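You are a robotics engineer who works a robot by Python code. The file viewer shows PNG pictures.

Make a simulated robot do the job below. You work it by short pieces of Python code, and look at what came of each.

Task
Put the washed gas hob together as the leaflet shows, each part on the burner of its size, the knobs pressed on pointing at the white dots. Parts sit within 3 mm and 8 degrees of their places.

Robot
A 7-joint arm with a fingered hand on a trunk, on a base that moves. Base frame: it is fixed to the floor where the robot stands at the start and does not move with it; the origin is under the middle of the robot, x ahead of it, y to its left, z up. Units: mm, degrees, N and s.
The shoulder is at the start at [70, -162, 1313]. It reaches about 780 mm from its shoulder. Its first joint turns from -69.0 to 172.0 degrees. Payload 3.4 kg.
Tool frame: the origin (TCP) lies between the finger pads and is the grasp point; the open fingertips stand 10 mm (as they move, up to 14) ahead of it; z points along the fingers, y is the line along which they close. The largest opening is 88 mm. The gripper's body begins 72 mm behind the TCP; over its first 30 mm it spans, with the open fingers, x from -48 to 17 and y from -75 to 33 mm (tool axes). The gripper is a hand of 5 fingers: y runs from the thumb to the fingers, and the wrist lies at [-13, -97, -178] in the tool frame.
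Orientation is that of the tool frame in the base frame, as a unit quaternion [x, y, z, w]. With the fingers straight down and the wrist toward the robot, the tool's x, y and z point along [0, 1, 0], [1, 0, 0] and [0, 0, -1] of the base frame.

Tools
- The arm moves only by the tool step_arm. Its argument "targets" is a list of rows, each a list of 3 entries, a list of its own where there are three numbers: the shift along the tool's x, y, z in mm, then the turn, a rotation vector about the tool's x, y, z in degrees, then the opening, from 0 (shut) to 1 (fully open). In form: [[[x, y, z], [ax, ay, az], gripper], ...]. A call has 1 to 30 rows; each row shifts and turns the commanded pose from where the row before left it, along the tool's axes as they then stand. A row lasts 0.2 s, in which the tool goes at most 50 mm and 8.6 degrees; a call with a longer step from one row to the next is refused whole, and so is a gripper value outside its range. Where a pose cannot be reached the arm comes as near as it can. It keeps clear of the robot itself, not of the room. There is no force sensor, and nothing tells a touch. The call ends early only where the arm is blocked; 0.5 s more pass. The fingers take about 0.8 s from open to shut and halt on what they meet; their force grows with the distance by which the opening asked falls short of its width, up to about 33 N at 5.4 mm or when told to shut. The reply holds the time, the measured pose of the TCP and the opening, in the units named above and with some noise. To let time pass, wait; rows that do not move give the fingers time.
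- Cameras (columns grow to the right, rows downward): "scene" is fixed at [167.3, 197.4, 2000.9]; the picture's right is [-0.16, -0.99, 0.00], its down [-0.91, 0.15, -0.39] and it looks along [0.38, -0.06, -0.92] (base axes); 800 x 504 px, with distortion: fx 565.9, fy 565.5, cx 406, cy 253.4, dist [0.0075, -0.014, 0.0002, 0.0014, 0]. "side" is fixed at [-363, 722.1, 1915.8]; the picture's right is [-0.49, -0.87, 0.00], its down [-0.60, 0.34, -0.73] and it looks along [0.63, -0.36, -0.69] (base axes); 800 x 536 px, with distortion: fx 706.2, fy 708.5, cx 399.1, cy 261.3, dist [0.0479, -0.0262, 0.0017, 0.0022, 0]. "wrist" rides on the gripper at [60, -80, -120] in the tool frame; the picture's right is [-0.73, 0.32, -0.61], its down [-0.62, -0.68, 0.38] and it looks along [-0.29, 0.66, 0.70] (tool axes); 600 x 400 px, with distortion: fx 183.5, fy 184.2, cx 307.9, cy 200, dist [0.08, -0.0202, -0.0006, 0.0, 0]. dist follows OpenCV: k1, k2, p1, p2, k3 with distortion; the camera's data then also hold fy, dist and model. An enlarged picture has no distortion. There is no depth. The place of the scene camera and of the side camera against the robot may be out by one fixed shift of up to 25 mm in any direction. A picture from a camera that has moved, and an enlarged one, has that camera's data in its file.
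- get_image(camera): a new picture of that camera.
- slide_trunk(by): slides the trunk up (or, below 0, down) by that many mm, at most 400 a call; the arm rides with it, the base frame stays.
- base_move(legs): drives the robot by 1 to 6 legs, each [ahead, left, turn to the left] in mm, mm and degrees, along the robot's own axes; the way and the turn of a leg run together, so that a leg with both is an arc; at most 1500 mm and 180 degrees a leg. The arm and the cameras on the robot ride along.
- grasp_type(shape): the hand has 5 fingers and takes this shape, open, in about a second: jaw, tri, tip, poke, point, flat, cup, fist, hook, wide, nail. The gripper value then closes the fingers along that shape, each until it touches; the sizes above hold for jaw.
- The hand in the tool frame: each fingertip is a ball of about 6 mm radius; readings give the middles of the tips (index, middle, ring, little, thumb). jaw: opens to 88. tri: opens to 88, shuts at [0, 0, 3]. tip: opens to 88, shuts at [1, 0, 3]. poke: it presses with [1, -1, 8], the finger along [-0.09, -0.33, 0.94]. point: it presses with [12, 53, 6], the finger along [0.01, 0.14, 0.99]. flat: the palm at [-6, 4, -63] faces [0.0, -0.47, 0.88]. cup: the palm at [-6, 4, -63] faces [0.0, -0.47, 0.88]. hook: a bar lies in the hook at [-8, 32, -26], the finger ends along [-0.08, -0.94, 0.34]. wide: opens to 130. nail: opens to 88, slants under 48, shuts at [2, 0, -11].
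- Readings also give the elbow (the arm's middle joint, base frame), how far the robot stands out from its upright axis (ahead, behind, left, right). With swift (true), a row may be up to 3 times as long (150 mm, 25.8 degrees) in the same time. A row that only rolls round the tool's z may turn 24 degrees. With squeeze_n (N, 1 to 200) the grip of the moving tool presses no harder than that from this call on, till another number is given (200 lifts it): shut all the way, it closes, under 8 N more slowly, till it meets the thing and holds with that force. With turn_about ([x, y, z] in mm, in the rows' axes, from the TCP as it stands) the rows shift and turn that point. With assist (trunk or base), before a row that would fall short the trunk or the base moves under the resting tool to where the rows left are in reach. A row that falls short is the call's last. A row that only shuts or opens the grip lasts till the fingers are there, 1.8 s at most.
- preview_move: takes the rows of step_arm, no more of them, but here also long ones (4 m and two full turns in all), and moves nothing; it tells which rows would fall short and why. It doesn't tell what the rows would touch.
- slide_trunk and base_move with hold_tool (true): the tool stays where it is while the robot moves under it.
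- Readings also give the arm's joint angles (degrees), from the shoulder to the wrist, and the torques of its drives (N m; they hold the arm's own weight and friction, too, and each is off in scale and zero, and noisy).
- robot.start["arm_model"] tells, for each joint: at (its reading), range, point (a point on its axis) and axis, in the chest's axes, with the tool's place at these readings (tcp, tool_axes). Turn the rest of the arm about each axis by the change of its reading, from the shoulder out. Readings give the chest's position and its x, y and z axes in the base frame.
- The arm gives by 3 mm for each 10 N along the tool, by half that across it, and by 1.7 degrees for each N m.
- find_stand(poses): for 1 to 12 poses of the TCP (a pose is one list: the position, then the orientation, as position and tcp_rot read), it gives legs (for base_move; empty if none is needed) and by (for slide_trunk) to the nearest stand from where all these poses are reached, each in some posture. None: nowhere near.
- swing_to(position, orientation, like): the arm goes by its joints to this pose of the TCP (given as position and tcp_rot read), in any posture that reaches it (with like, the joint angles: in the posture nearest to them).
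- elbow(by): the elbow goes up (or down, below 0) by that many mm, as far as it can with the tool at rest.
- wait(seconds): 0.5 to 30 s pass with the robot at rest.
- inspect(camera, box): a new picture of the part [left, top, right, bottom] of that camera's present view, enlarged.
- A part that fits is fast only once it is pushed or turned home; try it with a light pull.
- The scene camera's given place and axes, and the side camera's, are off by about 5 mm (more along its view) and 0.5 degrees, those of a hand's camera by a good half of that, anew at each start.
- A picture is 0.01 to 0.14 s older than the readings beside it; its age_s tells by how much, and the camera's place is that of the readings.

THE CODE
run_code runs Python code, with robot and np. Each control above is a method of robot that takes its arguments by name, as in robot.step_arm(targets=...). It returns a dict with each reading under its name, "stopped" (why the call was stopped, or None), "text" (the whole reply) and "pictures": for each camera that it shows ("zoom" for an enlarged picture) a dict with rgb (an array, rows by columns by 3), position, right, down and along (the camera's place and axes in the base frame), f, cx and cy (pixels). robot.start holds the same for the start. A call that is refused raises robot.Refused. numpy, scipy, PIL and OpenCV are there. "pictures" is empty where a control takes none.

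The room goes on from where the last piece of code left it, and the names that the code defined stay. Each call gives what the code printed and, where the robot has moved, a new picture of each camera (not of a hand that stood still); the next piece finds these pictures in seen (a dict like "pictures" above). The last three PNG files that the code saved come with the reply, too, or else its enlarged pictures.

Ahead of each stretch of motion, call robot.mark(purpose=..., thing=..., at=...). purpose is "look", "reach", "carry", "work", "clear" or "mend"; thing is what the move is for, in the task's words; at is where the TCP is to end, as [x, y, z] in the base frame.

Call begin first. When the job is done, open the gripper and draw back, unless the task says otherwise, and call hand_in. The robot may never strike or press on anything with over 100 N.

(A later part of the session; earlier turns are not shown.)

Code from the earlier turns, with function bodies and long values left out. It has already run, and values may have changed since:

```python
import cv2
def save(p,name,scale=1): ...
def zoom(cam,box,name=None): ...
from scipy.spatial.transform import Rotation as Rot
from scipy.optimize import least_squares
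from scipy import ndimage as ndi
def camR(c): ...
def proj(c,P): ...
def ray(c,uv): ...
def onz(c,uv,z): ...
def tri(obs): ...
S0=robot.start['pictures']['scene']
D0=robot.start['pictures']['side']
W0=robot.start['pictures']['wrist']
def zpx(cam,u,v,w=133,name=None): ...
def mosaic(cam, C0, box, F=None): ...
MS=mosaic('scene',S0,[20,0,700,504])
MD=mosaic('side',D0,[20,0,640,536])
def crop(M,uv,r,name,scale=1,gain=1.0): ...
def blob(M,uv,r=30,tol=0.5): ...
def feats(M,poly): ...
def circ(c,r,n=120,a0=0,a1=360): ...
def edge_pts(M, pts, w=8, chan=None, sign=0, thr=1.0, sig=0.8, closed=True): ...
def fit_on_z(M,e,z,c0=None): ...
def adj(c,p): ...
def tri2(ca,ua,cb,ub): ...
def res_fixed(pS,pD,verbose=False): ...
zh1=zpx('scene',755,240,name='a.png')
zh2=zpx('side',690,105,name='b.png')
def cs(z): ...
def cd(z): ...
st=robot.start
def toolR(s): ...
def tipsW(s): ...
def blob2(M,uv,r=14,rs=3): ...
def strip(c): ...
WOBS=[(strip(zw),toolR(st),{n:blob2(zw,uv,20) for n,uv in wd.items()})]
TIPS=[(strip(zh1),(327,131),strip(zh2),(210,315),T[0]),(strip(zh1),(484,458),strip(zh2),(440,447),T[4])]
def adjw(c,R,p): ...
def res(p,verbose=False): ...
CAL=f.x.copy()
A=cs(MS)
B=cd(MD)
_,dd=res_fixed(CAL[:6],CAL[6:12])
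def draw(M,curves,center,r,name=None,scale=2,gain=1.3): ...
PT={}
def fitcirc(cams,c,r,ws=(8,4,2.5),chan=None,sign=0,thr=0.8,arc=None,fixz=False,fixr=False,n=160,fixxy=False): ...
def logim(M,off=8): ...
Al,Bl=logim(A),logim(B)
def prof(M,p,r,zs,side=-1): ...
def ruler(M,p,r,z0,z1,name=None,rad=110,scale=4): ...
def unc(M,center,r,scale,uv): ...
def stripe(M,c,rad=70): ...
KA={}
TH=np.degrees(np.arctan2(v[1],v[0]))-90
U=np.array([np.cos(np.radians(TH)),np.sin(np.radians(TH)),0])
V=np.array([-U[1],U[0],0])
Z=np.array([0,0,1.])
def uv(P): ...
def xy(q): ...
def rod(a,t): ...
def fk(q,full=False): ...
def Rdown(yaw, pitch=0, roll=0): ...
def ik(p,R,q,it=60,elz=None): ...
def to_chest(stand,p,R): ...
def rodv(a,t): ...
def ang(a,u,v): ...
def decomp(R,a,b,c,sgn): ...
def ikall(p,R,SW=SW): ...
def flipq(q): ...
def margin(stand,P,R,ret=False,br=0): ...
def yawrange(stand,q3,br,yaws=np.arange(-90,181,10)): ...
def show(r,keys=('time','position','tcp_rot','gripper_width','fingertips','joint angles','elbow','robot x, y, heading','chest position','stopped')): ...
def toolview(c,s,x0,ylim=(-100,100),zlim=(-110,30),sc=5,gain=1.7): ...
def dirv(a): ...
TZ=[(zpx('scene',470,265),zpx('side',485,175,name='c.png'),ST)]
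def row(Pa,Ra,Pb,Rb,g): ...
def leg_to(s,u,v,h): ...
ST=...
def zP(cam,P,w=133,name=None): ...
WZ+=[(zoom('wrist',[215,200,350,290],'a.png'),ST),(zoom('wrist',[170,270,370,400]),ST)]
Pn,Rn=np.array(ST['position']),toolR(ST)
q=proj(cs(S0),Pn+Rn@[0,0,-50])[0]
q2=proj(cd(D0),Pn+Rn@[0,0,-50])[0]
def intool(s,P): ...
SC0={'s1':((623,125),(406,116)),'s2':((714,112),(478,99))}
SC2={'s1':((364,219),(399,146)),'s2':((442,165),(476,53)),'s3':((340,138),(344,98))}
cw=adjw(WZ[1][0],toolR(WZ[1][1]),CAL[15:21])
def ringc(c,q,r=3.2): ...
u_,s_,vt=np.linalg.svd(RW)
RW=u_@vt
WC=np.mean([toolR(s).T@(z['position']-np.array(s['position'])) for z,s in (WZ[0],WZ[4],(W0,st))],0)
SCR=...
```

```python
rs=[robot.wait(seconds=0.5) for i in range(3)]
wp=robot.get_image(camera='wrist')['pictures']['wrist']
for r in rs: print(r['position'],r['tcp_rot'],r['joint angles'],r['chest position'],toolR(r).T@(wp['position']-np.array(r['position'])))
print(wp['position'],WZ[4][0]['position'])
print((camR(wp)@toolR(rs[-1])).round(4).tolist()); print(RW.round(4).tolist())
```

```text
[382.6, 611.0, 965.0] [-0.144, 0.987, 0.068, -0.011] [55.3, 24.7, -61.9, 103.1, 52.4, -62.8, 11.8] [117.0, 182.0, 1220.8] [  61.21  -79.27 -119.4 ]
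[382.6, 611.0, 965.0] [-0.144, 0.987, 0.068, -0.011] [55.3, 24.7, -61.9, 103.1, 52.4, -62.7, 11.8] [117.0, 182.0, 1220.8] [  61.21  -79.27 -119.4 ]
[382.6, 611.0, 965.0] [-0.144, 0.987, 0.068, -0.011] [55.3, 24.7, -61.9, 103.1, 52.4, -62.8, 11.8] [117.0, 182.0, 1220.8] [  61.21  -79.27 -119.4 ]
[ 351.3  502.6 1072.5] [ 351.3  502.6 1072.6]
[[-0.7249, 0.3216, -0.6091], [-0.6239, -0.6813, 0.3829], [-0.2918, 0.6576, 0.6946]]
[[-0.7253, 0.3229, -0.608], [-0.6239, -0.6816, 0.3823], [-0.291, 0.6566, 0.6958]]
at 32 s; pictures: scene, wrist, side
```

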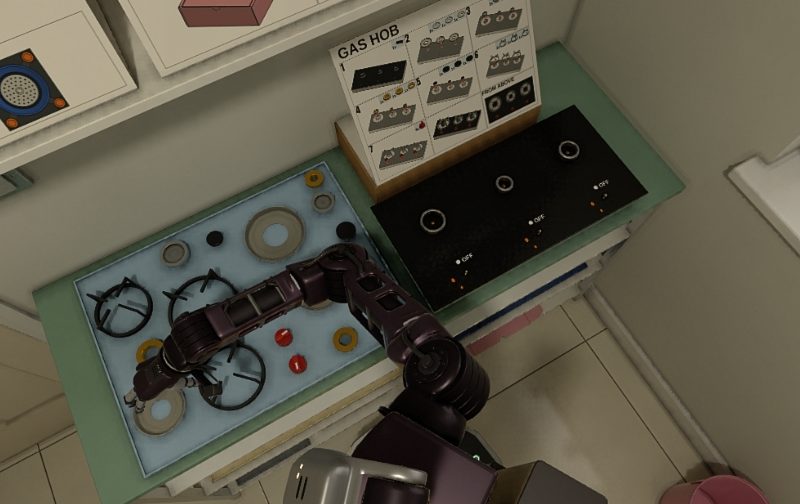

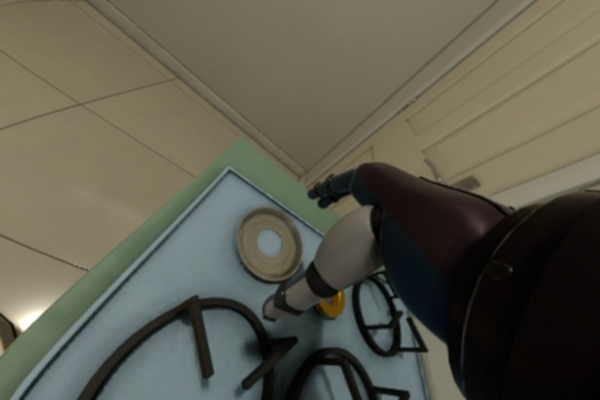

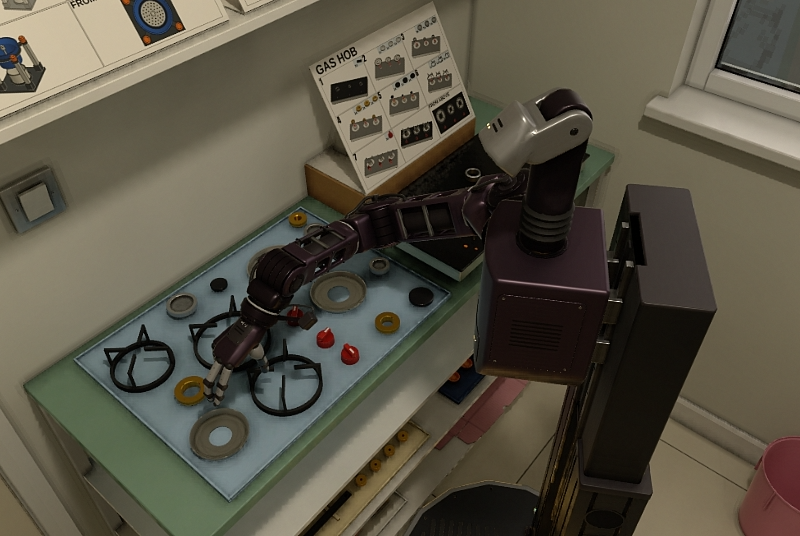

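```python
ST=rs[-1]; SCR[2]=(1,TZ[1][0],TZ[1][1],ST,SC2)
def wcen(i,nm,r):
    z,s=WZ[i]; cw=adjw(z,toolR(s),CAL[15:21]); o=fitcirc([cw],dd[nm],r,ws=(15,6,3),chan=[-1,0,1],sign=-1,fixz=True); return proj(cw,o[0][:3])[0]
WOBS=WOBS[:1]+[(strip(WZ[0][0]),toolR(WZ[0][1]),{'hM':wcen(0,'hM',23.6),'hL':wcen(0,'hL',27.6)}),
 (strip(WZ[1][0]),toolR(WZ[1][1]),{'oL1':blob2(WZ[1][0],(208,160),30),'oL2':blob2(WZ[1][0],(160,214),30)}),
 (strip(WZ[4][0]),toolR(ST),{'hS':wcen(4,'hS',19.6)})]
def wpose(z):
    R=camR(z).T@RW; return np.array(z['position'])-R@WC,R
WC=np.array([60.9,-80.1,-119.5])
SCW=[W0,WZ[1][0],wp]
def res(p,mode,verbose=False):
    r,d=res_fixed(p[:6],p[6:12],False)
    out=[r,(p[:3]-p[12:15])/4,(p[6:9]-p[12:15])/4,p[3:6]/0.35,p[9:12]/0.35,p[12:15]/12,[(d['t1'][2]+d['t2'][2])/2/2],p[15:18]/2.5,p[18:21]/0.25]
    for c,R,o in WOBS:
        cc=adjw(c,R,p[15:21]); e=np.array([proj(cc,d[n])[0]-q for n,q in o.items()]); out.append(e.ravel()/1.0)
        if verbose: print('w',e.ravel())
    for a,ua,b,ub,t in TIPS:
        P,_=tri([(adj(a,p[:6]),ua),(adj(b,p[6:12]),ub)]); out.append((P-t)/2.5)
        if verbose: print('tip',P-t)
    sc=dict(zip(('s1','s2','s3'),p[21:30].reshape(3,3)))
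    for (b_,a,b,s,SC),w in zip(SCR,SCW):
        Pt,Rt=wpose(w) if mode else (np.array(s['position']),toolR(s))
        for n,(ua,ub) in SC.items():
            P,_=tri([(adj(a,p[:6]),ua),(adj(b,p[6:12]),ub)]); e=P-Pt-Rt@sc[n]; out.append(e/0.4)
            if verbose: print(n,e)
    return np.concatenate(out)
FF={}
for mode in (0,1):
    f=least_squares(res,np.r_[CAL[:21],0,0,-96,0,-26,-114,-24,0,-96],args=(mode,)); print(mode,f.x,f.cost); res(f.x,mode,True); FF[mode]=f.x
    _,d2=res_fixed(f.x[:6],f.x[6:12]); print([(n,d2[n]-dd[n]) for n in ('hS','hL','dL','dR')])
```

```text
0 [  -6.22    8.33   -8.41    0.41    0.     -0.07   -8.95   16.4     4.84   -0.1    -0.08   -0.14   -7.19   11.72   -1.69   -2.29    2.83   -0.37   -0.17
    0.16    0.11   -0.68    0.33  -97.17   -0.35  -25.14 -115.02  -24.83    0.09  -97.15] 26.583908138213978
w [ 0.51 -0.12 -0.12 -0.34 -0.47 -0.47 -0.05 -0.4  -0.   -0.4  -0.28 -0.42 -0.26 -0.42]
w [-0.04  0.07 -0.2   0.53]
w [ 0.57 -0.12  0.67 -0.24]
w [-0.82  0.87]
tip [-0.58  0.11  0.33]
tip [-2.74  0.36  0.97]
s1 [-0.27 -0.33 -0.58]
s2 [-0.08  0.3   0.06]
s1 [-0.09  0.07  0.32]
s2 [ 0.21 -0.25 -0.27]
s3 [-0.19 -0.22 -0.04]
s1 [-0.26  0.11  0.29]
s2 [-0.07  0.16  0.22]
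s3 [-0.06  0.29  0.04]
[('hS', array([ 1.79,  2.82, -0.58])), ('hL', array([ 1.86,  1.11, -0.82])), ('dL', array([ 0.36,  0.65, -0.25])), ('dR', array([-0.36, -0.57, -0.16]))]
1 [  -7.49    9.02   -9.31    0.4    -0.01   -0.01  -10.05   15.7     3.89   -0.11   -0.08   -0.07   -8.31   11.71   -2.57   -0.36    3.25   -0.99   -0.08
    0.07    0.01    0.91    0.38  -97.26    1.21  -25.05 -115.11  -23.23   -0.03  -97.35] 27.413708896435086
w [ 0.14 -0.26 -0.09 -0.08 -0.38 -0.07 -0.09 -0.12 -0.07 -0.06 -0.22  0.01 -0.22  0.05]
w [0.3  0.   0.12 0.47]
w [ 0.33  0.04  0.47 -0.18]
w [-0.61  0.03]
tip [-1.27  1.57  0.61]
tip [-3.32  1.72  1.26]
s1 [ 0.13 -0.29 -0.8 ]
s2 [ 0.29  0.34 -0.2 ]
s1 [-0.37 -0.06  0.6 ]
s2 [-0.08 -0.36  0.02]
s3 [-0.37 -0.18  0.18]
s1 [-0.03  0.01  0.17]
s2 [0.19 0.09 0.13]
s3 [ 0.09  0.4  -0.18]
[('hS', array([-0.  ,  2.88, -0.24])), ('hL', array([ 0.  ,  1.87, -0.41])), ('dL', array([-0.89,  1.67,  0.18])), ('dR', array([-1.29,  0.9 ,  0.29]))]
at 32 s; pictures: none, as the robot has not moved
```

```python
def recal(new):
    global CAL,A,B,Al,Bl,dd,PT,KA
    A0,B0=A,B; CAL=new.copy(); A=cs(MS); B=cd(MD)
    mv=lambda P: tri([(A,proj(A0,P[:3])[0]),(B,proj(B0,P[:3])[0])])[0]
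    for n in PT: PT[n]=np.r_[mv(PT[n]),PT[n][3:]]
    KA={n:(np.r_[mv(a),a[3:]],mv(b),c) for n,(a,b,c) in KA.items()}
    _,dd=res_fixed(CAL[:6],CAL[6:12])
for n,q3 in (('L',(651.1,-166.45,908)),('S',(651.2,-346.1,908)),('M',(651.2,-515.6,908))): PT['burn'+n]=xy(q3)
for n,q3 in (('L',(519.7,-166.7,921.3)),('S',(519.8,-346.4,921.3)),('M',(519.7,-515.8,921.3))): PT['spin'+n]=xy(q3)
PT['floor']=xy((650,250,855.6))
recal(FF[0]); v_=dd['dL']-dd['dR']; print('hob angle',np.degrees(np.arctan2(v_[1],v_[0]))-90,TH)
for n in ('bowlS','burnL','burnS','burnM','floor'): print(n,uv(PT[n]))
from scipy.interpolate import BSpline
RUV=np.stack([U,V,Z],1)
def par(P,R):
    Rl=RUV.T@R; y=Rl[:,1]; yaw=np.degrees(np.arctan2(y[1],y[0])); pitch=np.degrees(np.arcsin(-y[2]))
    M=Rdown(TH+yaw,pitch).T@R; return np.r_[uv(P),yaw,pitch,np.degrees(np.arctan2(M[0,2],M[0,0]))]
def pose(p): return xy(p[:3]),Rdown(TH+p[3],p[4],p[5])
def now(): return par(np.array(ST['position']),toolR(ST))
def spline(ctrl,vmax=46,wmax=7.8,acc=16,vend=5,v0=8):
    C=np.array(ctrl,float); n=len(C); kk=min(3,n-1); t=np.r_[[0]*kk,np.linspace(0,1,n-kk+1),[1]*kk]
    X=BSpline(t,C,kk)(np.linspace(0,1,600)); d=np.diff(X,axis=0)
    ds=np.maximum(np.linalg.norm(d[:,:3],axis=1),np.linalg.norm(d[:,3:6],axis=1)*vmax/wmax)+1e-9; s=np.r_[0,np.cumsum(ds)]
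    v=np.minimum(vmax,np.minimum(np.sqrt(v0**2+2*acc*s),np.sqrt(vend**2+2*acc*0.7*(s[-1]-s))))
    tt=np.r_[0,np.cumsum(ds/((v[1:]+v[:-1])/2))]; N=max(1,int(np.ceil(tt[-1]))); ti=np.linspace(0,tt[-1],N+1)
    return np.stack([np.interp(ti,tt,X[:,i]) for i in range(X.shape[1])],1)
def rows_of(X,g):
    g=np.broadcast_to(g,(len(X)-1,)); ps=[pose(x) for x in X]
    return [row(*ps[i],*ps[i+1],np.clip(g[i],0,1)) for i in range(len(X)-1)]
def stand():
    c=uv(ST['chest position']); ax=np.array(ST['chest axes'])[0]; return (c[0],c[1],np.degrees(np.arctan2(ax[1],ax[0]))-TH,c[2])
def check(X,g=0.5,stp=1):
    s=stand(); ms=[int(margin(s,*pose(x),br=1)) for x in X[::stp]]; print('rows',len(X)-1,'margins',ms)
    rw=rows_of(X,g)
    if len(rw)<=30: print(robot.preview_move(targets=rw)['text'].split('\n')[0])
LOG=[]
def go(X,g,**kw):
    global ST
    rw=rows_of(X,g) if not isinstance(X,list) else X
    for i in range(0,len(rw),30):
        r=robot.step_arm(targets=rw[i:i+30],**kw); ST=r; LOG.append(r['text'])
        if r['stopped']: print('STOPPED',r['stopped'],r['text'][:400]); break
    print('t',r['time'],'at',now(),'err',(now()-X[-1]) if not isinstance(X,list) else '','w',r['gripper_width'],'q',r['joint angles'])
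    print('tips',[r['fingertips'][i] for i in (0,1,4)])
    return r
cS=uv(PT['bowlS']); a=now(); print(a)
b=np.r_[cS[:2]-48*dirv(85)[:2],892,85,-8,0]
X=spline([a,(a+b)/2,b],vmax=20); check(X)
r=go(X,np.linspace(1,0.18,len(X))[1:])
zs=zP('scene',r['position'],name='a.png'); zd=zP('side',np.array(r['position'])+[0,0,15],name='b.png'); zw=zoom('wrist',[215,190,365,290],'c.png')
```

```text
hob angle 20.456423794359125 20.63832887208376
bowlS [591.57 487.86 865.98]
burnL [ 651.93 -166.29  907.61]
burnS [ 651.46 -346.4   907.66]
burnM [ 650.92 -516.33  907.7 ]
floor [652.07 251.21 854.98]
[573.4  436.93 965.    85.95  -7.9    0.12]
rows 5 margins [39, 40, 42, 44, 46, 47]
every row is in reach
t 36.2 at [586.57 438.71 890.9   85.16  -7.97  -0.18] err [-0.81 -1.33 -1.1   0.16  0.03 -0.18] w 18.8 q [48.8, 23.6, -64.2, 93.8, 48.6, -52.6, 5.8]
tips [[7.3, 11.8, 2.9], [-7.4, 11.8, 3.1], [1.0, -12.8, 2.0]]
at 36 s; pictures: scene, wrist, side, a.png, b.png, c.png
```

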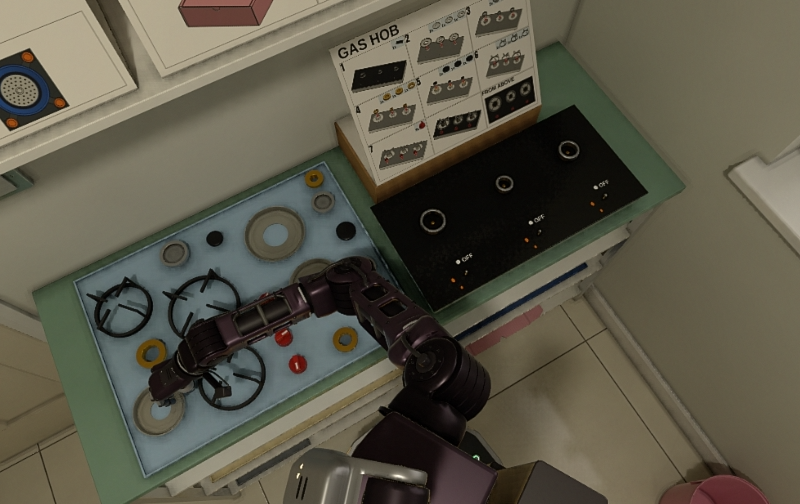

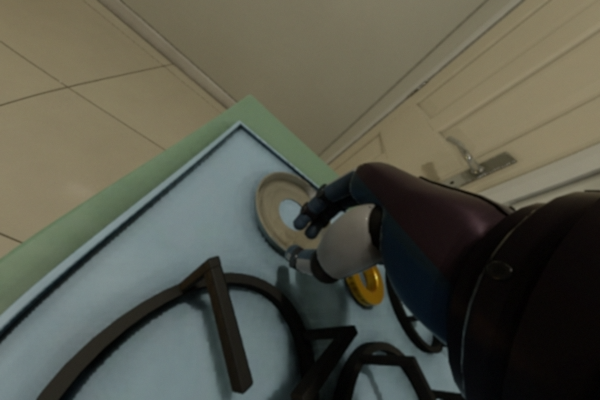

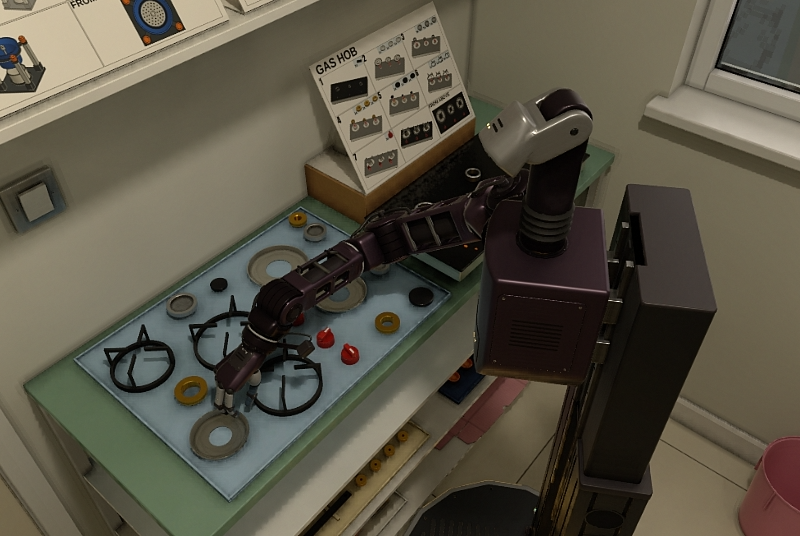

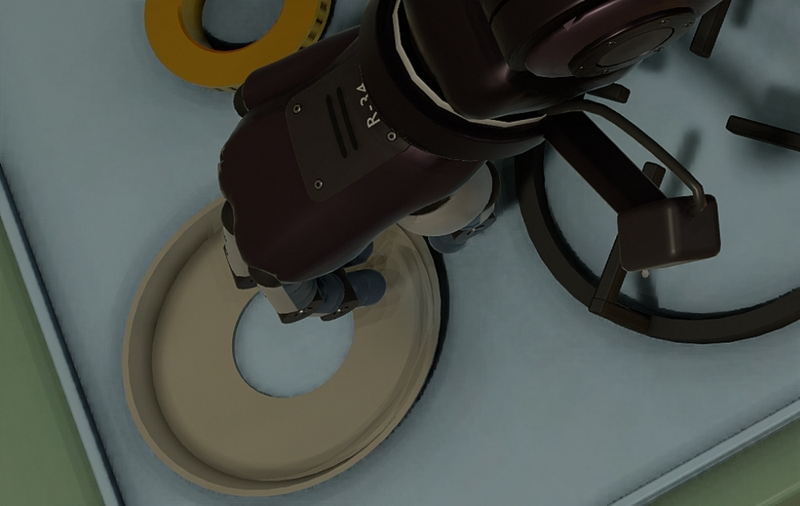

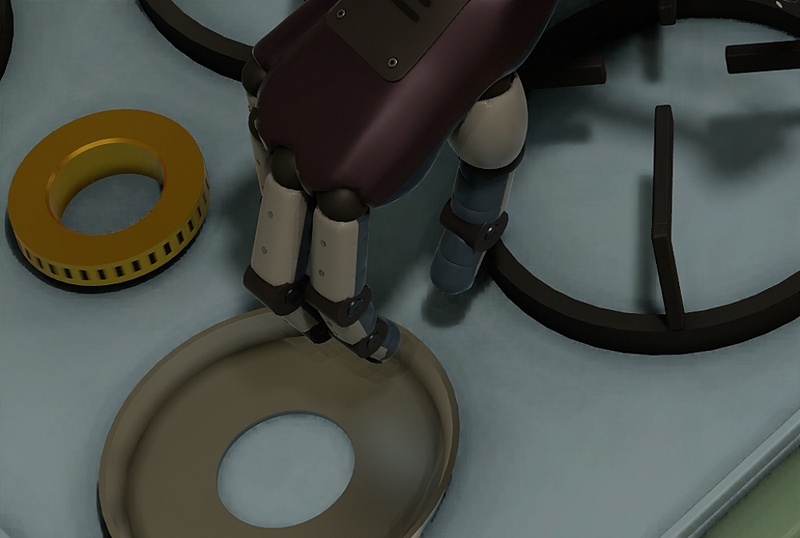

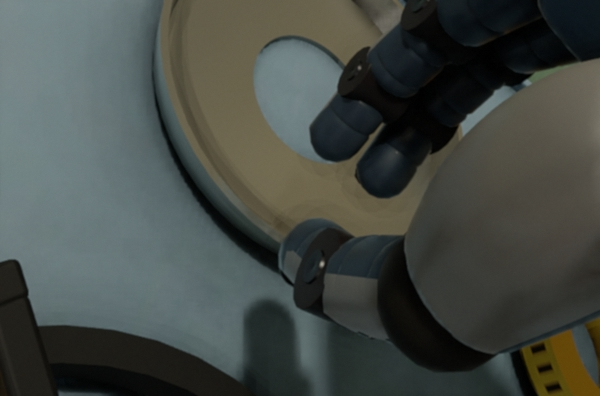

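```python
def cw_(z): return adjw(z,camR(z).T@RW,CAL[15:21])
def over(c,curves=(),balls=(),name=None,scale=1.5,gain=1.6,box=None):
    a=(255*(c['rgb']/255.)**(1/gain)).astype(np.uint8); off=np.zeros(2)
    if box is not None: a=a[box[1]:box[3],box[0]:box[2]]; off=np.array(box[:2])
    a=cv2.resize(a,None,fx=scale,fy=scale,interpolation=cv2.INTER_CUBIC)
    cols=[(255,0,0),(0,255,0),(0,160,255),(255,255,0),(255,0,255),(0,255,255)]
    def dot(P,col):
        for q in (proj(c,P)-off+0.5)*scale-0.5:
            if np.all(np.abs(q)<5000): cv2.circle(a,(int(round(q[0]*8)),int(round(q[1]*8))),9,col,-1,cv2.LINE_AA,3)
    for i,P in enumerate(curves): dot(P,cols[i%6])
    for b in balls:
        d=b-c['position']; d/=np.linalg.norm(d); e1=np.cross(d,[0.3,0.2,1]); e1/=np.linalg.norm(e1); e2=np.cross(d,e1); t=np.linspace(0,2*np.pi,20,endpoint=False)
        dot(b+6*(np.outer(np.cos(t),e1)+np.outer(np.sin(t),e2)),(255,255,255))
    if name: save(a,name)
    return a
tp=tipsW(ST)[[0,1,4]]; p=PT['bowlS']
over(zs,[circ(p[:3],p[3],60)],tp,'a.png',3,box=(250,150,550,380));over(zd,[circ(p[:3],p[3],60)],tp,'b.png',3,box=(250,180,550,420));over(cw_(zw),[circ(p[:3],p[3],60)],tp,'c.png',2)
print(zw['position'],wpose(zw)[0],ST['position'])
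```

```text
[361.7 509.8 997.8] [394.53 618.84 890.85] [394.3, 617.3, 890.9]
at 36 s; pictures: a.png, b.png, c.png
```

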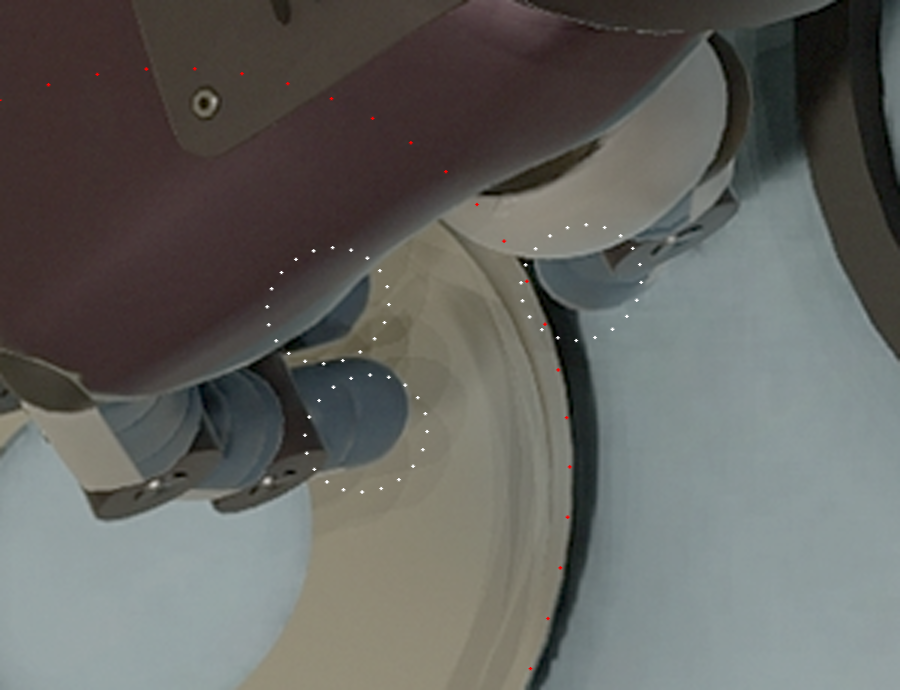

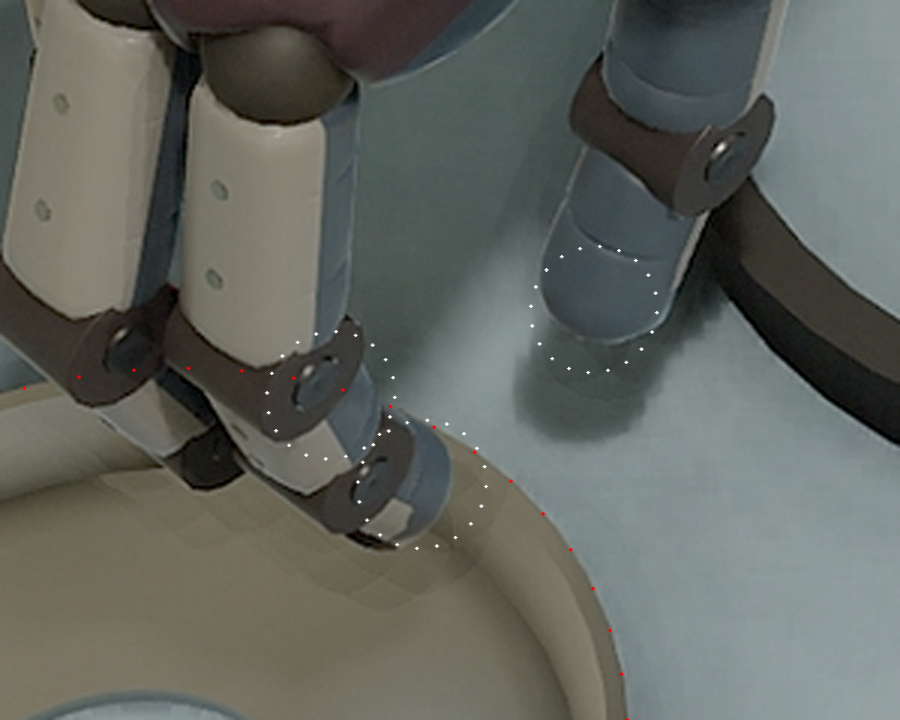

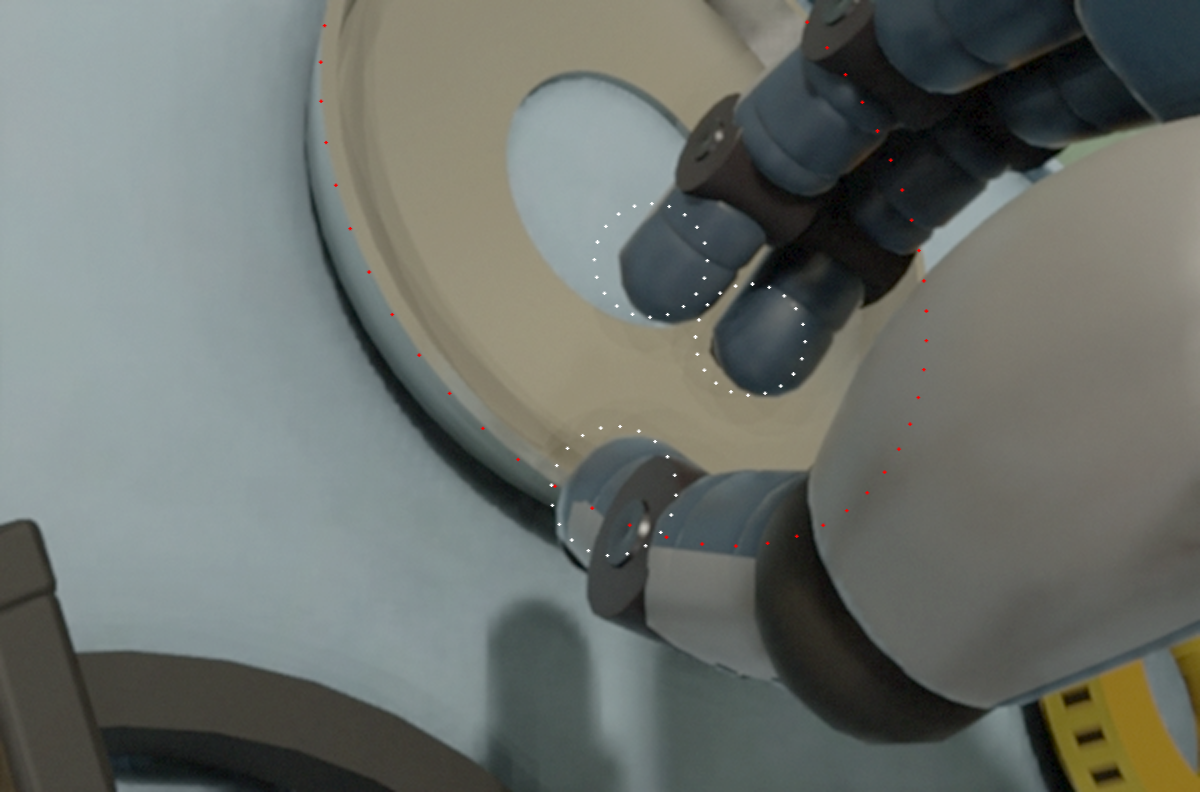

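```python
def un(q,box,scale): return (np.array(q,float)+0.5)/scale-0.5+box[:2]
cwz=cw_(zw)
for n,obs,i in (('index',[(zs,un((353,412),(250,150),3)),(zd,un((396,480),(250,180),3)),(cwz,un((675,268),(0,0),2))],0),
              ('thumb',[(zs,un((593,255),(250,150),3)),(zd,un((601,285),(250,180),3)),(cwz,un((625,500),(0,0),2))],4)):
    P,e=tri(obs); print(n,e,intool(ST,P),ST['fingertips'][i],'height',P[2])
for n,(ua,ub),j in (('s1',((318,184),(392,62)),0),('s3',((297,108),(341,13)),2)):
    P,e=tri([(zs,ua),(zd,ub)]); Pt,Rt=wpose(zw); print(n,e,intool(ST,P),CAL[21+3*j:24+3*j],Rt.T@(P-Pt),FF[1][21+3*j:24+3*j])
print(fitcirc([cwz],p[:3],p[3],ws=(8,4),chan=[-1,0,1],sign=1,fixz=True,fixr=True),p)
```

```text
index [0.36 0.4  0.49] [ 4.47 12.86  3.48] [7.3, 11.8, 2.9] height 889.2183845046848
thumb [0.86 0.3  0.67] [ -0.12 -14.43   0.3 ] [1.0, -12.8, 2.0] height 888.6054839743275
s1 [0.03 0.03] [ -1.15   0.52 -97.54] [ -0.68   0.33 -97.17] [ -0.39  -0.68 -97.78] [  0.91   0.38 -97.26]
s3 [0.01 0.01] [-25.54   0.11 -97.28] [-24.83   0.09 -97.15] [-24.78  -1.04 -97.56] [-23.23  -0.03 -97.35]
(array([381.32, 665.44, 865.98,  50.85]), 0.08, 0.75, [48]) [381.65 665.06 865.98  50.85]
at 36 s; pictures: none, as the robot has not moved
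```

```python
def xdir(yaw): return np.array([-np.sin(np.radians(yaw)),np.cos(np.radians(yaw)),0])
ZR=[[0,0,0],[0,0,0]]
a=now(); b=np.r_[(cS-48.1*dirv(85)+1.5*xdir(85))[:2],865.5,85,-8,0]
X=spline([a,np.r_[b[:2],a[2]-10,b[3:]],b],vmax=12,acc=6,vend=3,v0=5)
r=go(rows_of(X,0.18)+[ZR+[0.18],ZR+[0.0]],None); print(b)
zs=zP('scene',PT['bowlS'][:3],name='a.png'); zd=zP('side',PT['bowlS'][:3]+[0,0,15],name='b.png'); zw=zoom('wrist',[215,150,365,260],'c.png')
```

```text
t 38.6 at [585.95 442.15 867.8   85.05  -8.31  -0.22] err  w 0.0 q [46.9, 22.6, -65.0, 90.5, 47.6, -49.4, 4.1]
tips [[7.6, 2.8, 2.1], [-7.2, 4.3, 1.6], [0.3, -7.0, 1.9]]
[585.88 440.07 865.5   85.    -8.     0.  ]
at 39 s; pictures: scene, wrist, side, a.png, b.png, c.png
```

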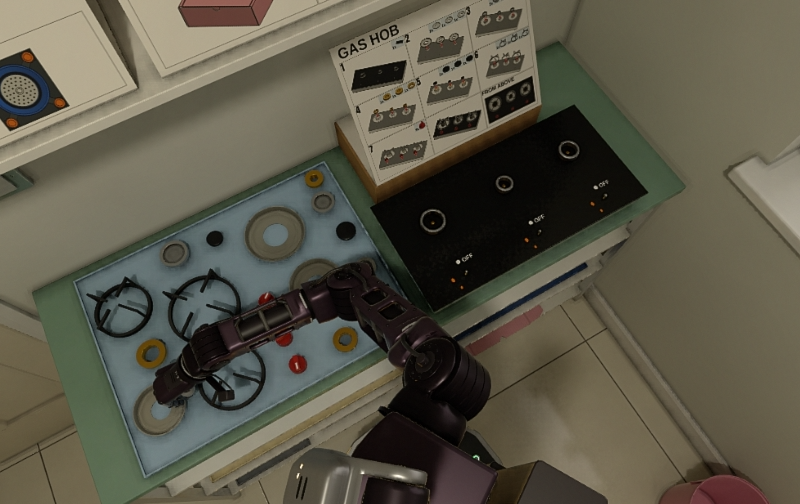

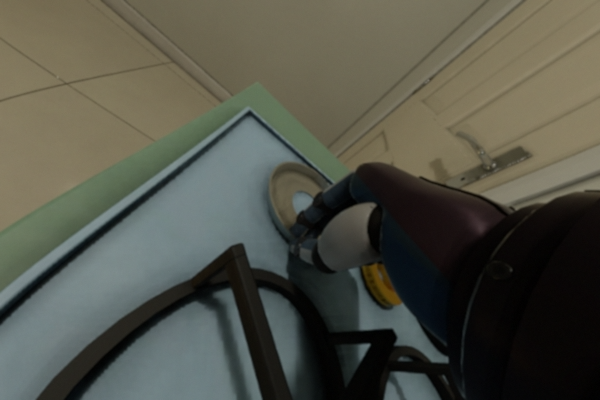

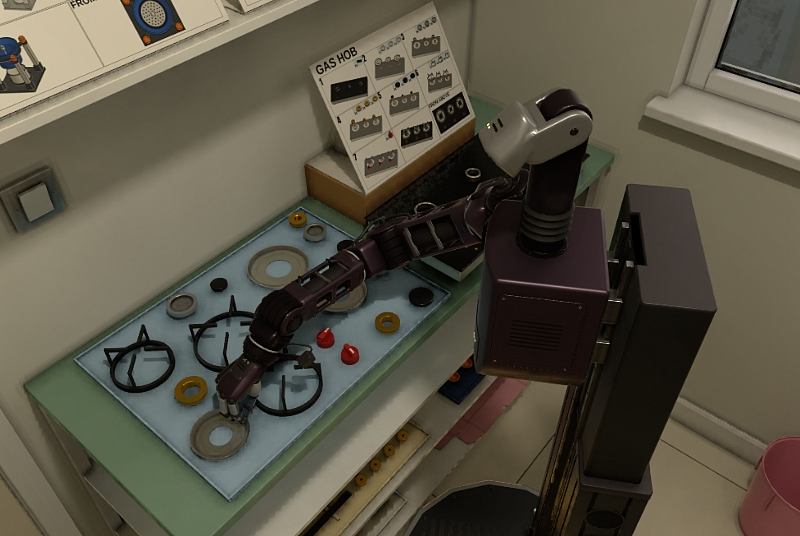

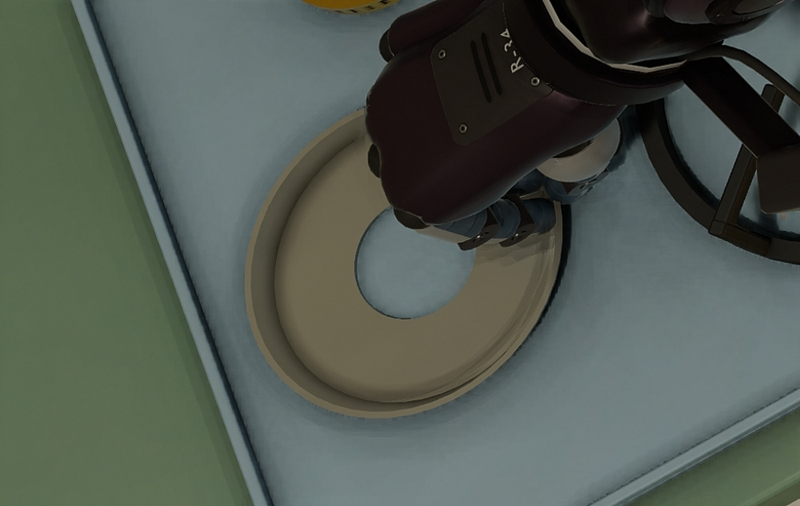

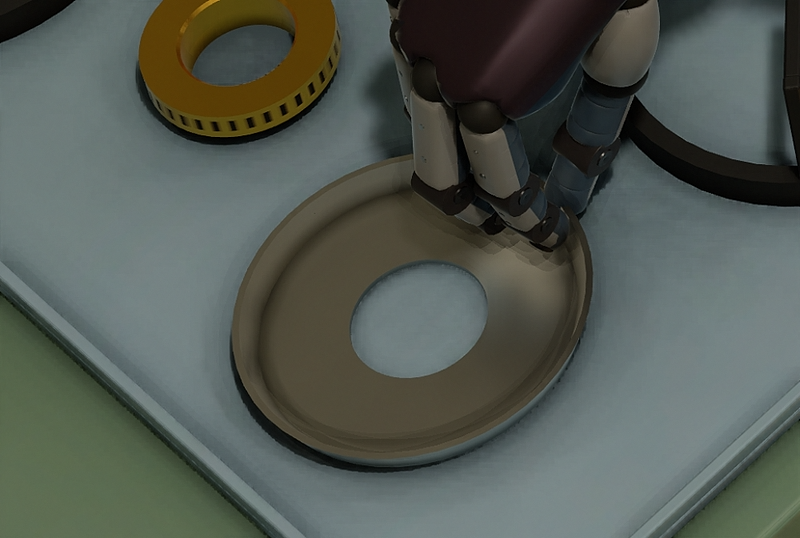

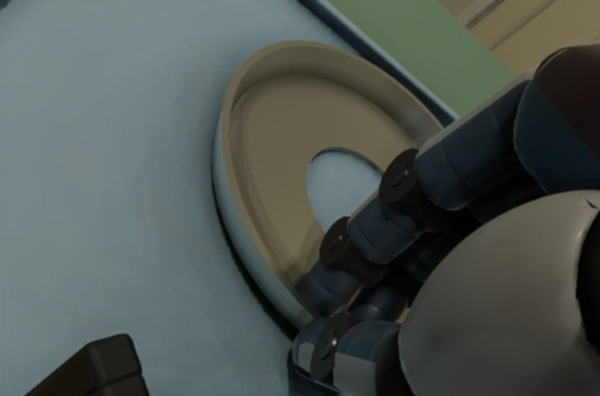

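```python
def prot(p): return RUV@Rot.from_rotvec(np.radians([p[3],p[4],0])).as_matrix()
def ring3(p,r,h,n=120,a=None):
    a=np.linspace(0,2*np.pi,n,endpoint=False) if a is None else a
    return xy(p[:3])+np.stack([r*np.cos(a),r*np.sin(a),np.full(len(a),h)],1)@prot(p).T
def gimg(c,sig):
    a=60*np.log(c['rgb'].astype(np.float32)+14)
    return [(cv2.Sobel(g,cv2.CV_32F,1,0,ksize=3)/8,cv2.Sobel(g,cv2.CV_32F,0,1,ksize=3)/8) for g in cv2.split(cv2.GaussianBlur(a,(0,0),sig))]
def samp(im,q): return cv2.remap(im,q[...,0].astype(np.float32).reshape(1,-1),q[...,1].astype(np.float32).reshape(1,-1),cv2.INTER_LINEAR,borderValue=0).reshape(q.shape[:-1])
def handballs(s=None):
    s=s or ST; t=np.array(s['fingertips'],float); L=[]
    def seg(a,b,r,n=5):
        for x in np.linspace(0,1,n): L.append(np.r_[np.array(a)*(1-x)+np.array(b)*x,r])
    for i,x in ((0,3),(1,-10)):
        m=np.array([x,20+t[i,1]*0.5,-27+ (t[i,1]-5)*0.0]); seg(t[i]-[2,0,0],m,8.5); seg(m,[x,28,-60],10)
    seg(t[4],[0,-24+t[4,1]*0.45,-25],9.5); seg([0,-24+t[4,1]*0.45,-25],[0,-25,-62],15,3); L.append([0,-25,-62,20])
    for x in (0,-15,-30): seg([x,22,-62],[x,-45,-112],19,6)
    L.append([-22,0,-42,12]); L.append([-32,0,-46,12]); seg([-13,-52,-118],[-13,-97,-178],42,4); L.append([60,-80,-120,24])
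    L=np.array(L); return np.array(s['position'])+L[:,:3]@toolR(s).T,L[:,3]
def visible(c,P,hb):
    d=P-c['position']; D=np.linalg.norm(d,axis=1); d=d/D[:,None]; w=hb[0]-c['position']; ok=np.linalg.norm(w,axis=1)>hb[1]+5; w=w[ok]; t=d@w.T
    dist=np.sqrt(np.maximum((w*w).sum(1)[None]-t*t,0)); return ~((dist<hb[1][ok][None])&(t<D[:,None]+6)&(t>0)).any(1)
def model_pts(c,p,model,hb,n=120):
    out=[]; a=np.linspace(0,2*np.pi,n,endpoint=False)
    for r,h,lo,hi in model:
        P=ring3(p,r,h,a=a); ctr=P.mean(0); v=ctr-c['position']; nz=prot(p)[:,2]; v-=nz*(v@nz); v/=np.linalg.norm(v); co=(P-ctr)@v/r
        q=proj(c,P); H,W=c['rgb'].shape[:2]
        ok=(co>=lo)&(co<=hi)&(q[:,0]>6)&(q[:,0]<W-7)&(q[:,1]>6)&(q[:,1]<H-7)
        if hb is not None: ok&=visible(c,P,hb)
        out.append((r,h,a[ok]))
    return out
def curve(c,p,mp):
    q=np.vstack([proj(c,ring3(p,r,h,a=a)) if len(a) else np.zeros((0,2)) for r,h,a in mp]); q2=np.vstack([proj(c,ring3(p,r,h,a=a+0.01)) if len(a) else np.zeros((0,2)) for r,h,a in mp])
    t=q2-q; n=np.stack([t[:,1],-t[:,0]],1); return q,n/(np.linalg.norm(n,axis=1,keepdims=True)+1e-12)
def resp(G,q,n): return np.sqrt(sum((samp(gx,q)*n[...,0]+samp(gy,q)*n[...,1])**2 for gx,gy in G))
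def score(cams,Gs,MP,p,cap=3):
    return sum(np.minimum(resp(G,*curve(c,p,mp)),cap).sum() for c,G,mp in zip(cams,Gs,MP) if sum(len(x[2]) for x in mp))
def refine(cams,p,model,hb,sd=(3,3,3,3,3),ws=(5,3,2,1.5),prior=None,verbose=True):
    p=np.array(p,float); p0=p.copy() if prior is None else np.array(prior,float); Gs=[gimg(c,0.9) for c in cams]
    for w in ws:
        D=[]
        for c,G in zip(cams,Gs):
            mp=model_pts(c,p,model,hb)
            if not sum(len(x[2]) for x in mp): continue
            q,n=curve(c,p,mp); s=np.arange(-w,w+0.01,0.2); Q=q[:,None]+n[:,None]*s[None,:,None]; R_=resp(G,Q,np.broadcast_to(n[:,None],Q.shape))
            i=R_.argmax(1); ok=(R_.max(1)>1.5)&(i>0)&(i<len(s)-1); D.append((c,mp,q+n*s[i][:,None],n,ok))
        def rr(x): return np.concatenate([np.sum((curve(c,x,mp)[0]-e)*n,1)[ok] for c,mp,e,n,ok in D]+[(x-p0)/np.array(sd)*1.5])
        p=least_squares(rr,p,loss='cauchy',f_scale=0.6).x
    if verbose: print('fit',p,[(int(ok.sum()),len(ok),round(float(np.median(np.abs(np.sum((curve(c,p,mp)[0]-e)*n,1)[ok]))),2) if ok.sum() else None) for c,mp,e,n,ok in D])
    return p
def showfit(cams,p,model,hb=None,name='a.png',rad=None,extra=(),size=480):
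    ims=[]
    for c in cams:
        mp=model_pts(c,p,model,hb,48); q=proj(c,ring3(p,max(m[0] for m in model)*1.35+6,model[0][1])); ctr=(q.max(0)+q.min(0))/2; h=max((q.max(0)-q.min(0))/2) if rad is None else rad
        cc=dict(c); s=size/(2*h); M=np.array([[s,0,size/2-s*ctr[0]],[0,s,size/2-s*ctr[1]]]); cc['rgb']=cv2.warpAffine(c['rgb'],M,(size,size),flags=cv2.INTER_CUBIC)
        cc['f']=c['f']*s; cc['cx']=c['cx']*s+M[0,2]; cc['cy']=c['cy']*s+M[1,2]
        ims.append(over(cc,[ring3(p,r,h_,a=a) for r,h_,a in mp if len(a)]+list(extra),scale=1))
    save(np.hstack(ims),name)
BR={'L':(66.85,27.55),'M':(58.85,23.55),'S':(50.85,19.55)}
def mbowl(n): return [(BR[n][0],11,-0.2,1),(BR[n][1],2,-1,1),(BR[n][0]-2,11,0.2,1)]
hb=handballs(); cams=[zs,zd,cw_(zw)]
p=refine(cams,np.r_[cS[:2],855,0,0],mbowl('S'),hb); showfit(cams,p,mbowl('S'),hb); print(cS)
for n,(ua,j) in (('s1',((463,128),0)),('s2',((535,81),1)),('s3',((442,54),2))):
    print(proj(zs,np.array(ST['position'])+toolR(ST)@CAL[21+3*j:24+3*j]),ua)
print(wpose(zw)[0],ST['position'],ST['joint torques'])
```

```text
fit [591.24 487.24 855.35  -0.3   -0.68] [(155, 159, 0.26), (189, 198, 0.32), (55, 116, 0.65)]
[591.57 487.86 865.98]
[[462.41 127.87]] (463, 128)
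[[535.15  81.31]] (535, 81)
[[441.32  54.02]] (442, 54)
[392.26 620.8  868.1 ] [392.5, 620.3, 867.8] [10.1, 0.62, 4.07, 2.49, 0.0, 0.35, -0.03]
at 39 s; pictures: a.png
```

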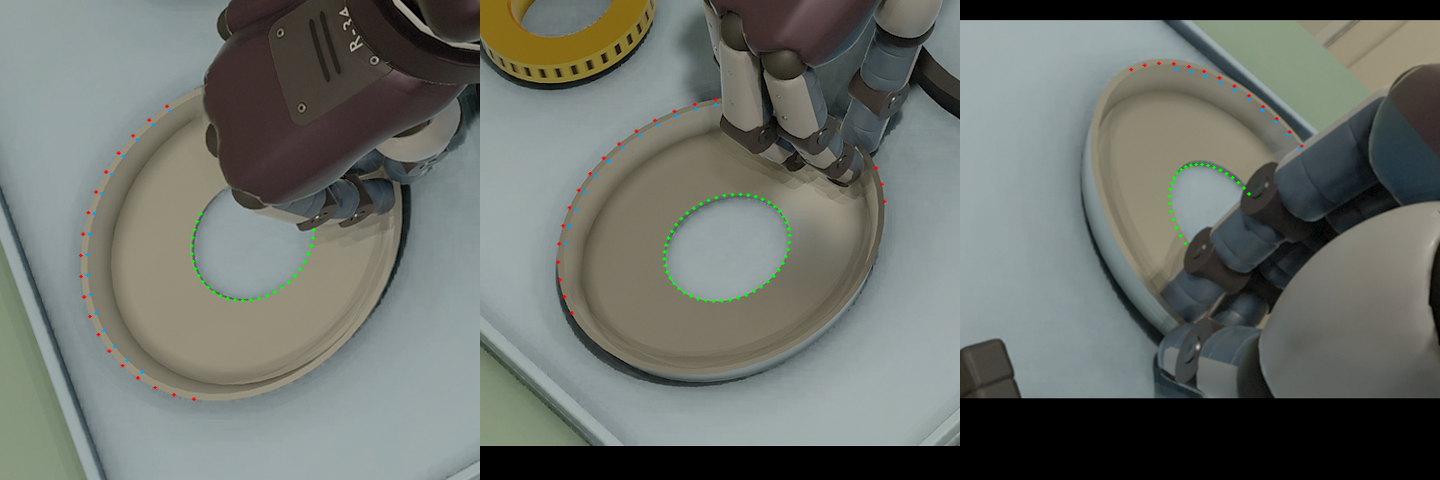

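```python
for t in LOG: print([l for l in t.split('\n') if 'torques' in l or 'position' in l])
tp=tipsW(ST)[[0,1,4]]; print(tp[:,2])
P,e=tri([(zs,(537,218)),(zd,(551,229)),(cams[2],(323,293))]); print(P,e,intool(ST,P))
over(zs,[],tp-2*toolR(ST)[:,0],'a.png',4,box=(440,130,640,290));over(zd,[],tp-2*toolR(ST)[:,0],'b.png',4,box=(430,130,630,290))
z6=zoom('wrist',[265,200,365,290]); over(cw_(z6),[],tp-2*toolR(ST)[:,0],'c.png',2);
```

```text
['position: [394.3, 617.3, 890.9]', 'joint torques: [11.61, -0.37, 4.31, 2.25, 0.0, 0.57, 0.01]', 'chest position: [117.0, 181.9, 1220.8]']
['position: [392.5, 620.3, 867.8]', 'joint torques: [10.1, 0.62, 4.07, 2.49, 0.0, 0.35, -0.03]', 'chest position: [117.0, 181.8, 1220.8]']
[866.1  866.87 864.91]
[385.87 621.59 866.43] [0.33 0.9  1.17] [6.05 2.8  1.77]
at 39 s; pictures: a.png, b.png, c.png
```

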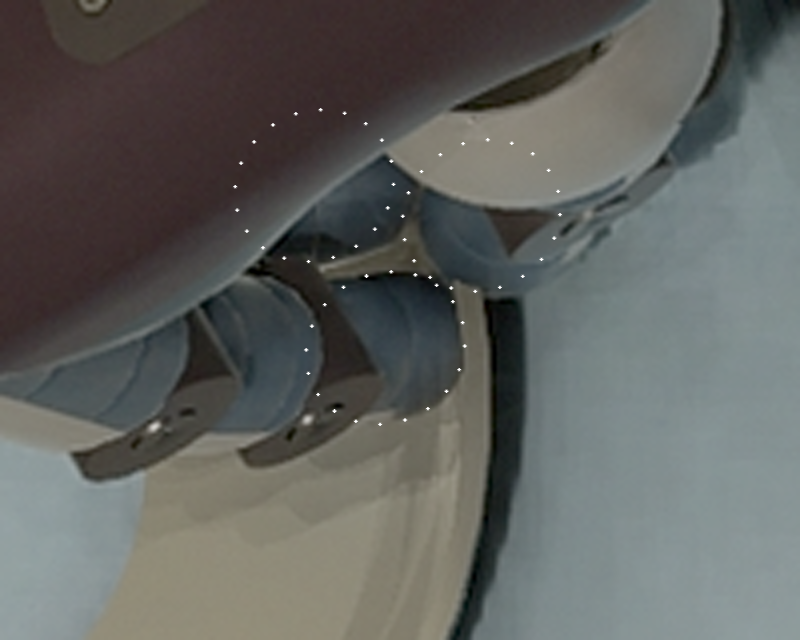

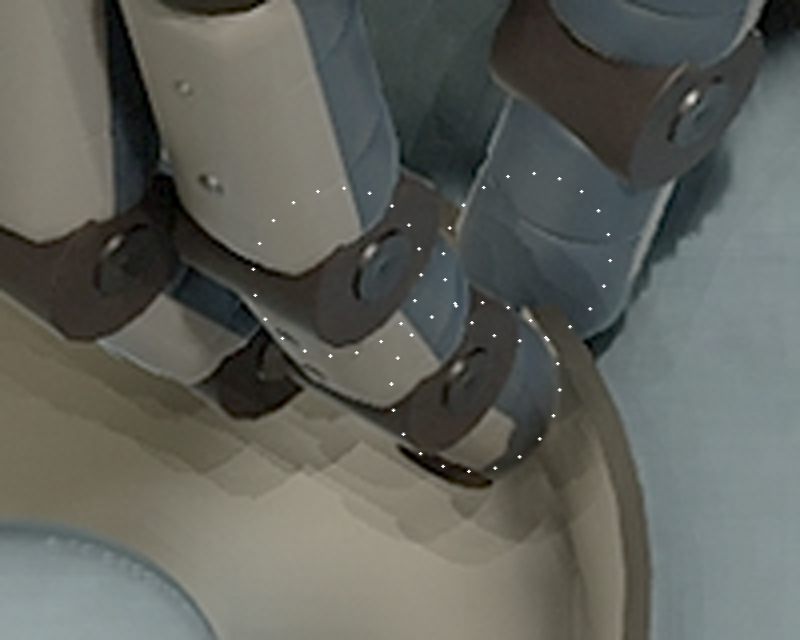

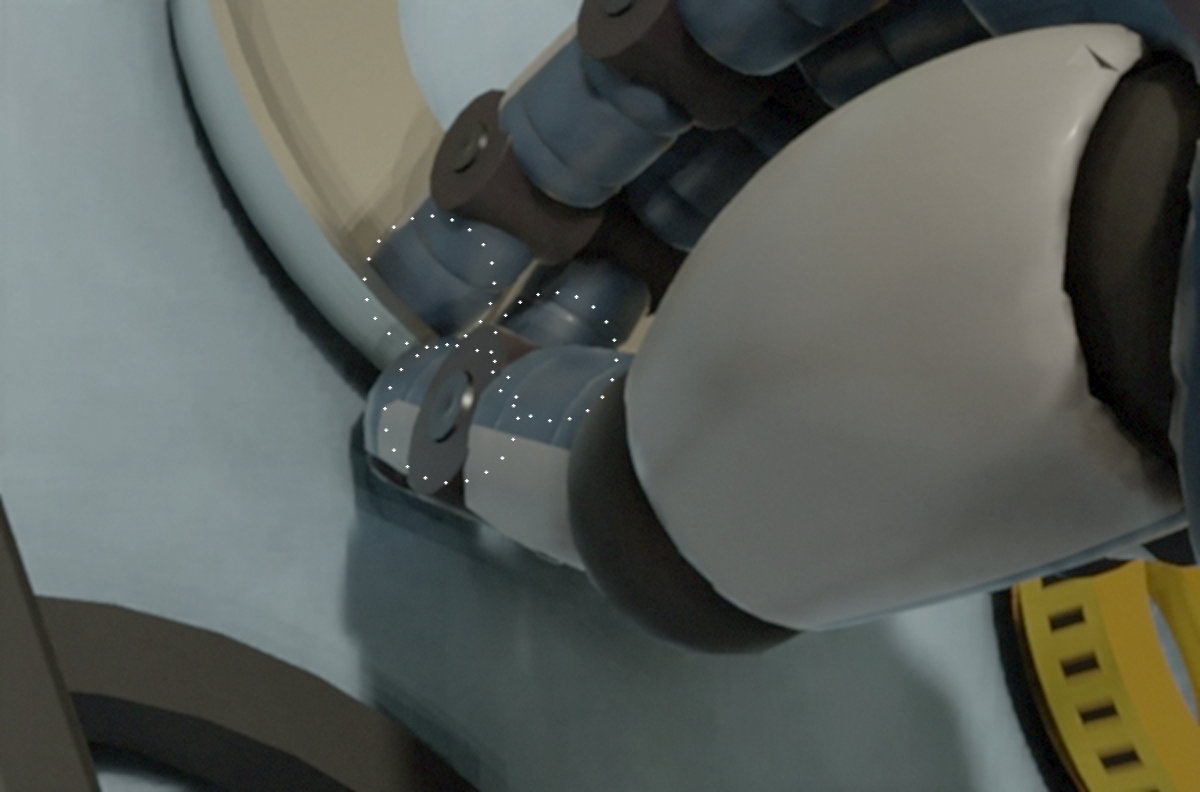

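```python
robot.mark(purpose='mend',thing='small drip bowl',at=[float(x) for x in xy(b[:3])])
a=now(); b2=a+np.r_[0,-0.8,-3.0,0,0,0]
X=np.array([a,a,(a+b2)/2,b2,b2])
r=go(rows_of(X,0.12),None); print(r['joint torques'])
r=go([ZR+[0.0]],None); print(r['joint torques']); print(tipsW(ST)[[0,1,4],2])
def look(P,names=None,side=True,wbox=(215,150,365,260),w=133):
    cams=[zP('scene',P,w)]
    if side: cams.append(zP('side',P,w))
    cams.append(cw_(zoom('wrist',wbox))); return cams
cams=look(PT['bowlS'][:3]); hb=handballs(); p=refine(cams,p,mbowl('S'),hb); showfit(cams,p,mbowl('S'),hb)
```

```text
t 40.1 at [586.12 441.76 867.4   85.05  -8.31  -0.22] err  w 9.7 q [47.0, 22.5, -65.0, 90.2, 47.7, -49.3, 3.9]
tips [[7.0, 10.6, 3.1], [-7.4, 9.8, 3.0], [-0.5, -12.4, 2.7]]
[8.93, 0.18, 2.76, 1.33, -0.03, 0.11, -0.03]
t 41.1 at [585.62 442.7  867.3   85.17  -8.3   -0.23] err  w 0.2 q [46.9, 22.5, -65.0, 90.3, 47.7, -49.2, 4.0]
tips [[6.0, 3.4, 3.8], [-6.8, 4.5, 2.1], [0.2, -6.2, 2.9]]
[8.89, 1.73, 3.05, 1.32, -0.26, -0.08, -0.1]
[864.01 865.9  863.53]
fit [591.03 487.85 855.26  -0.02  -0.47] [(158, 158, 0.12), (183, 201, 0.26), (66, 117, 0.51)]
at 41 s; pictures: scene, wrist, side, a.png
```

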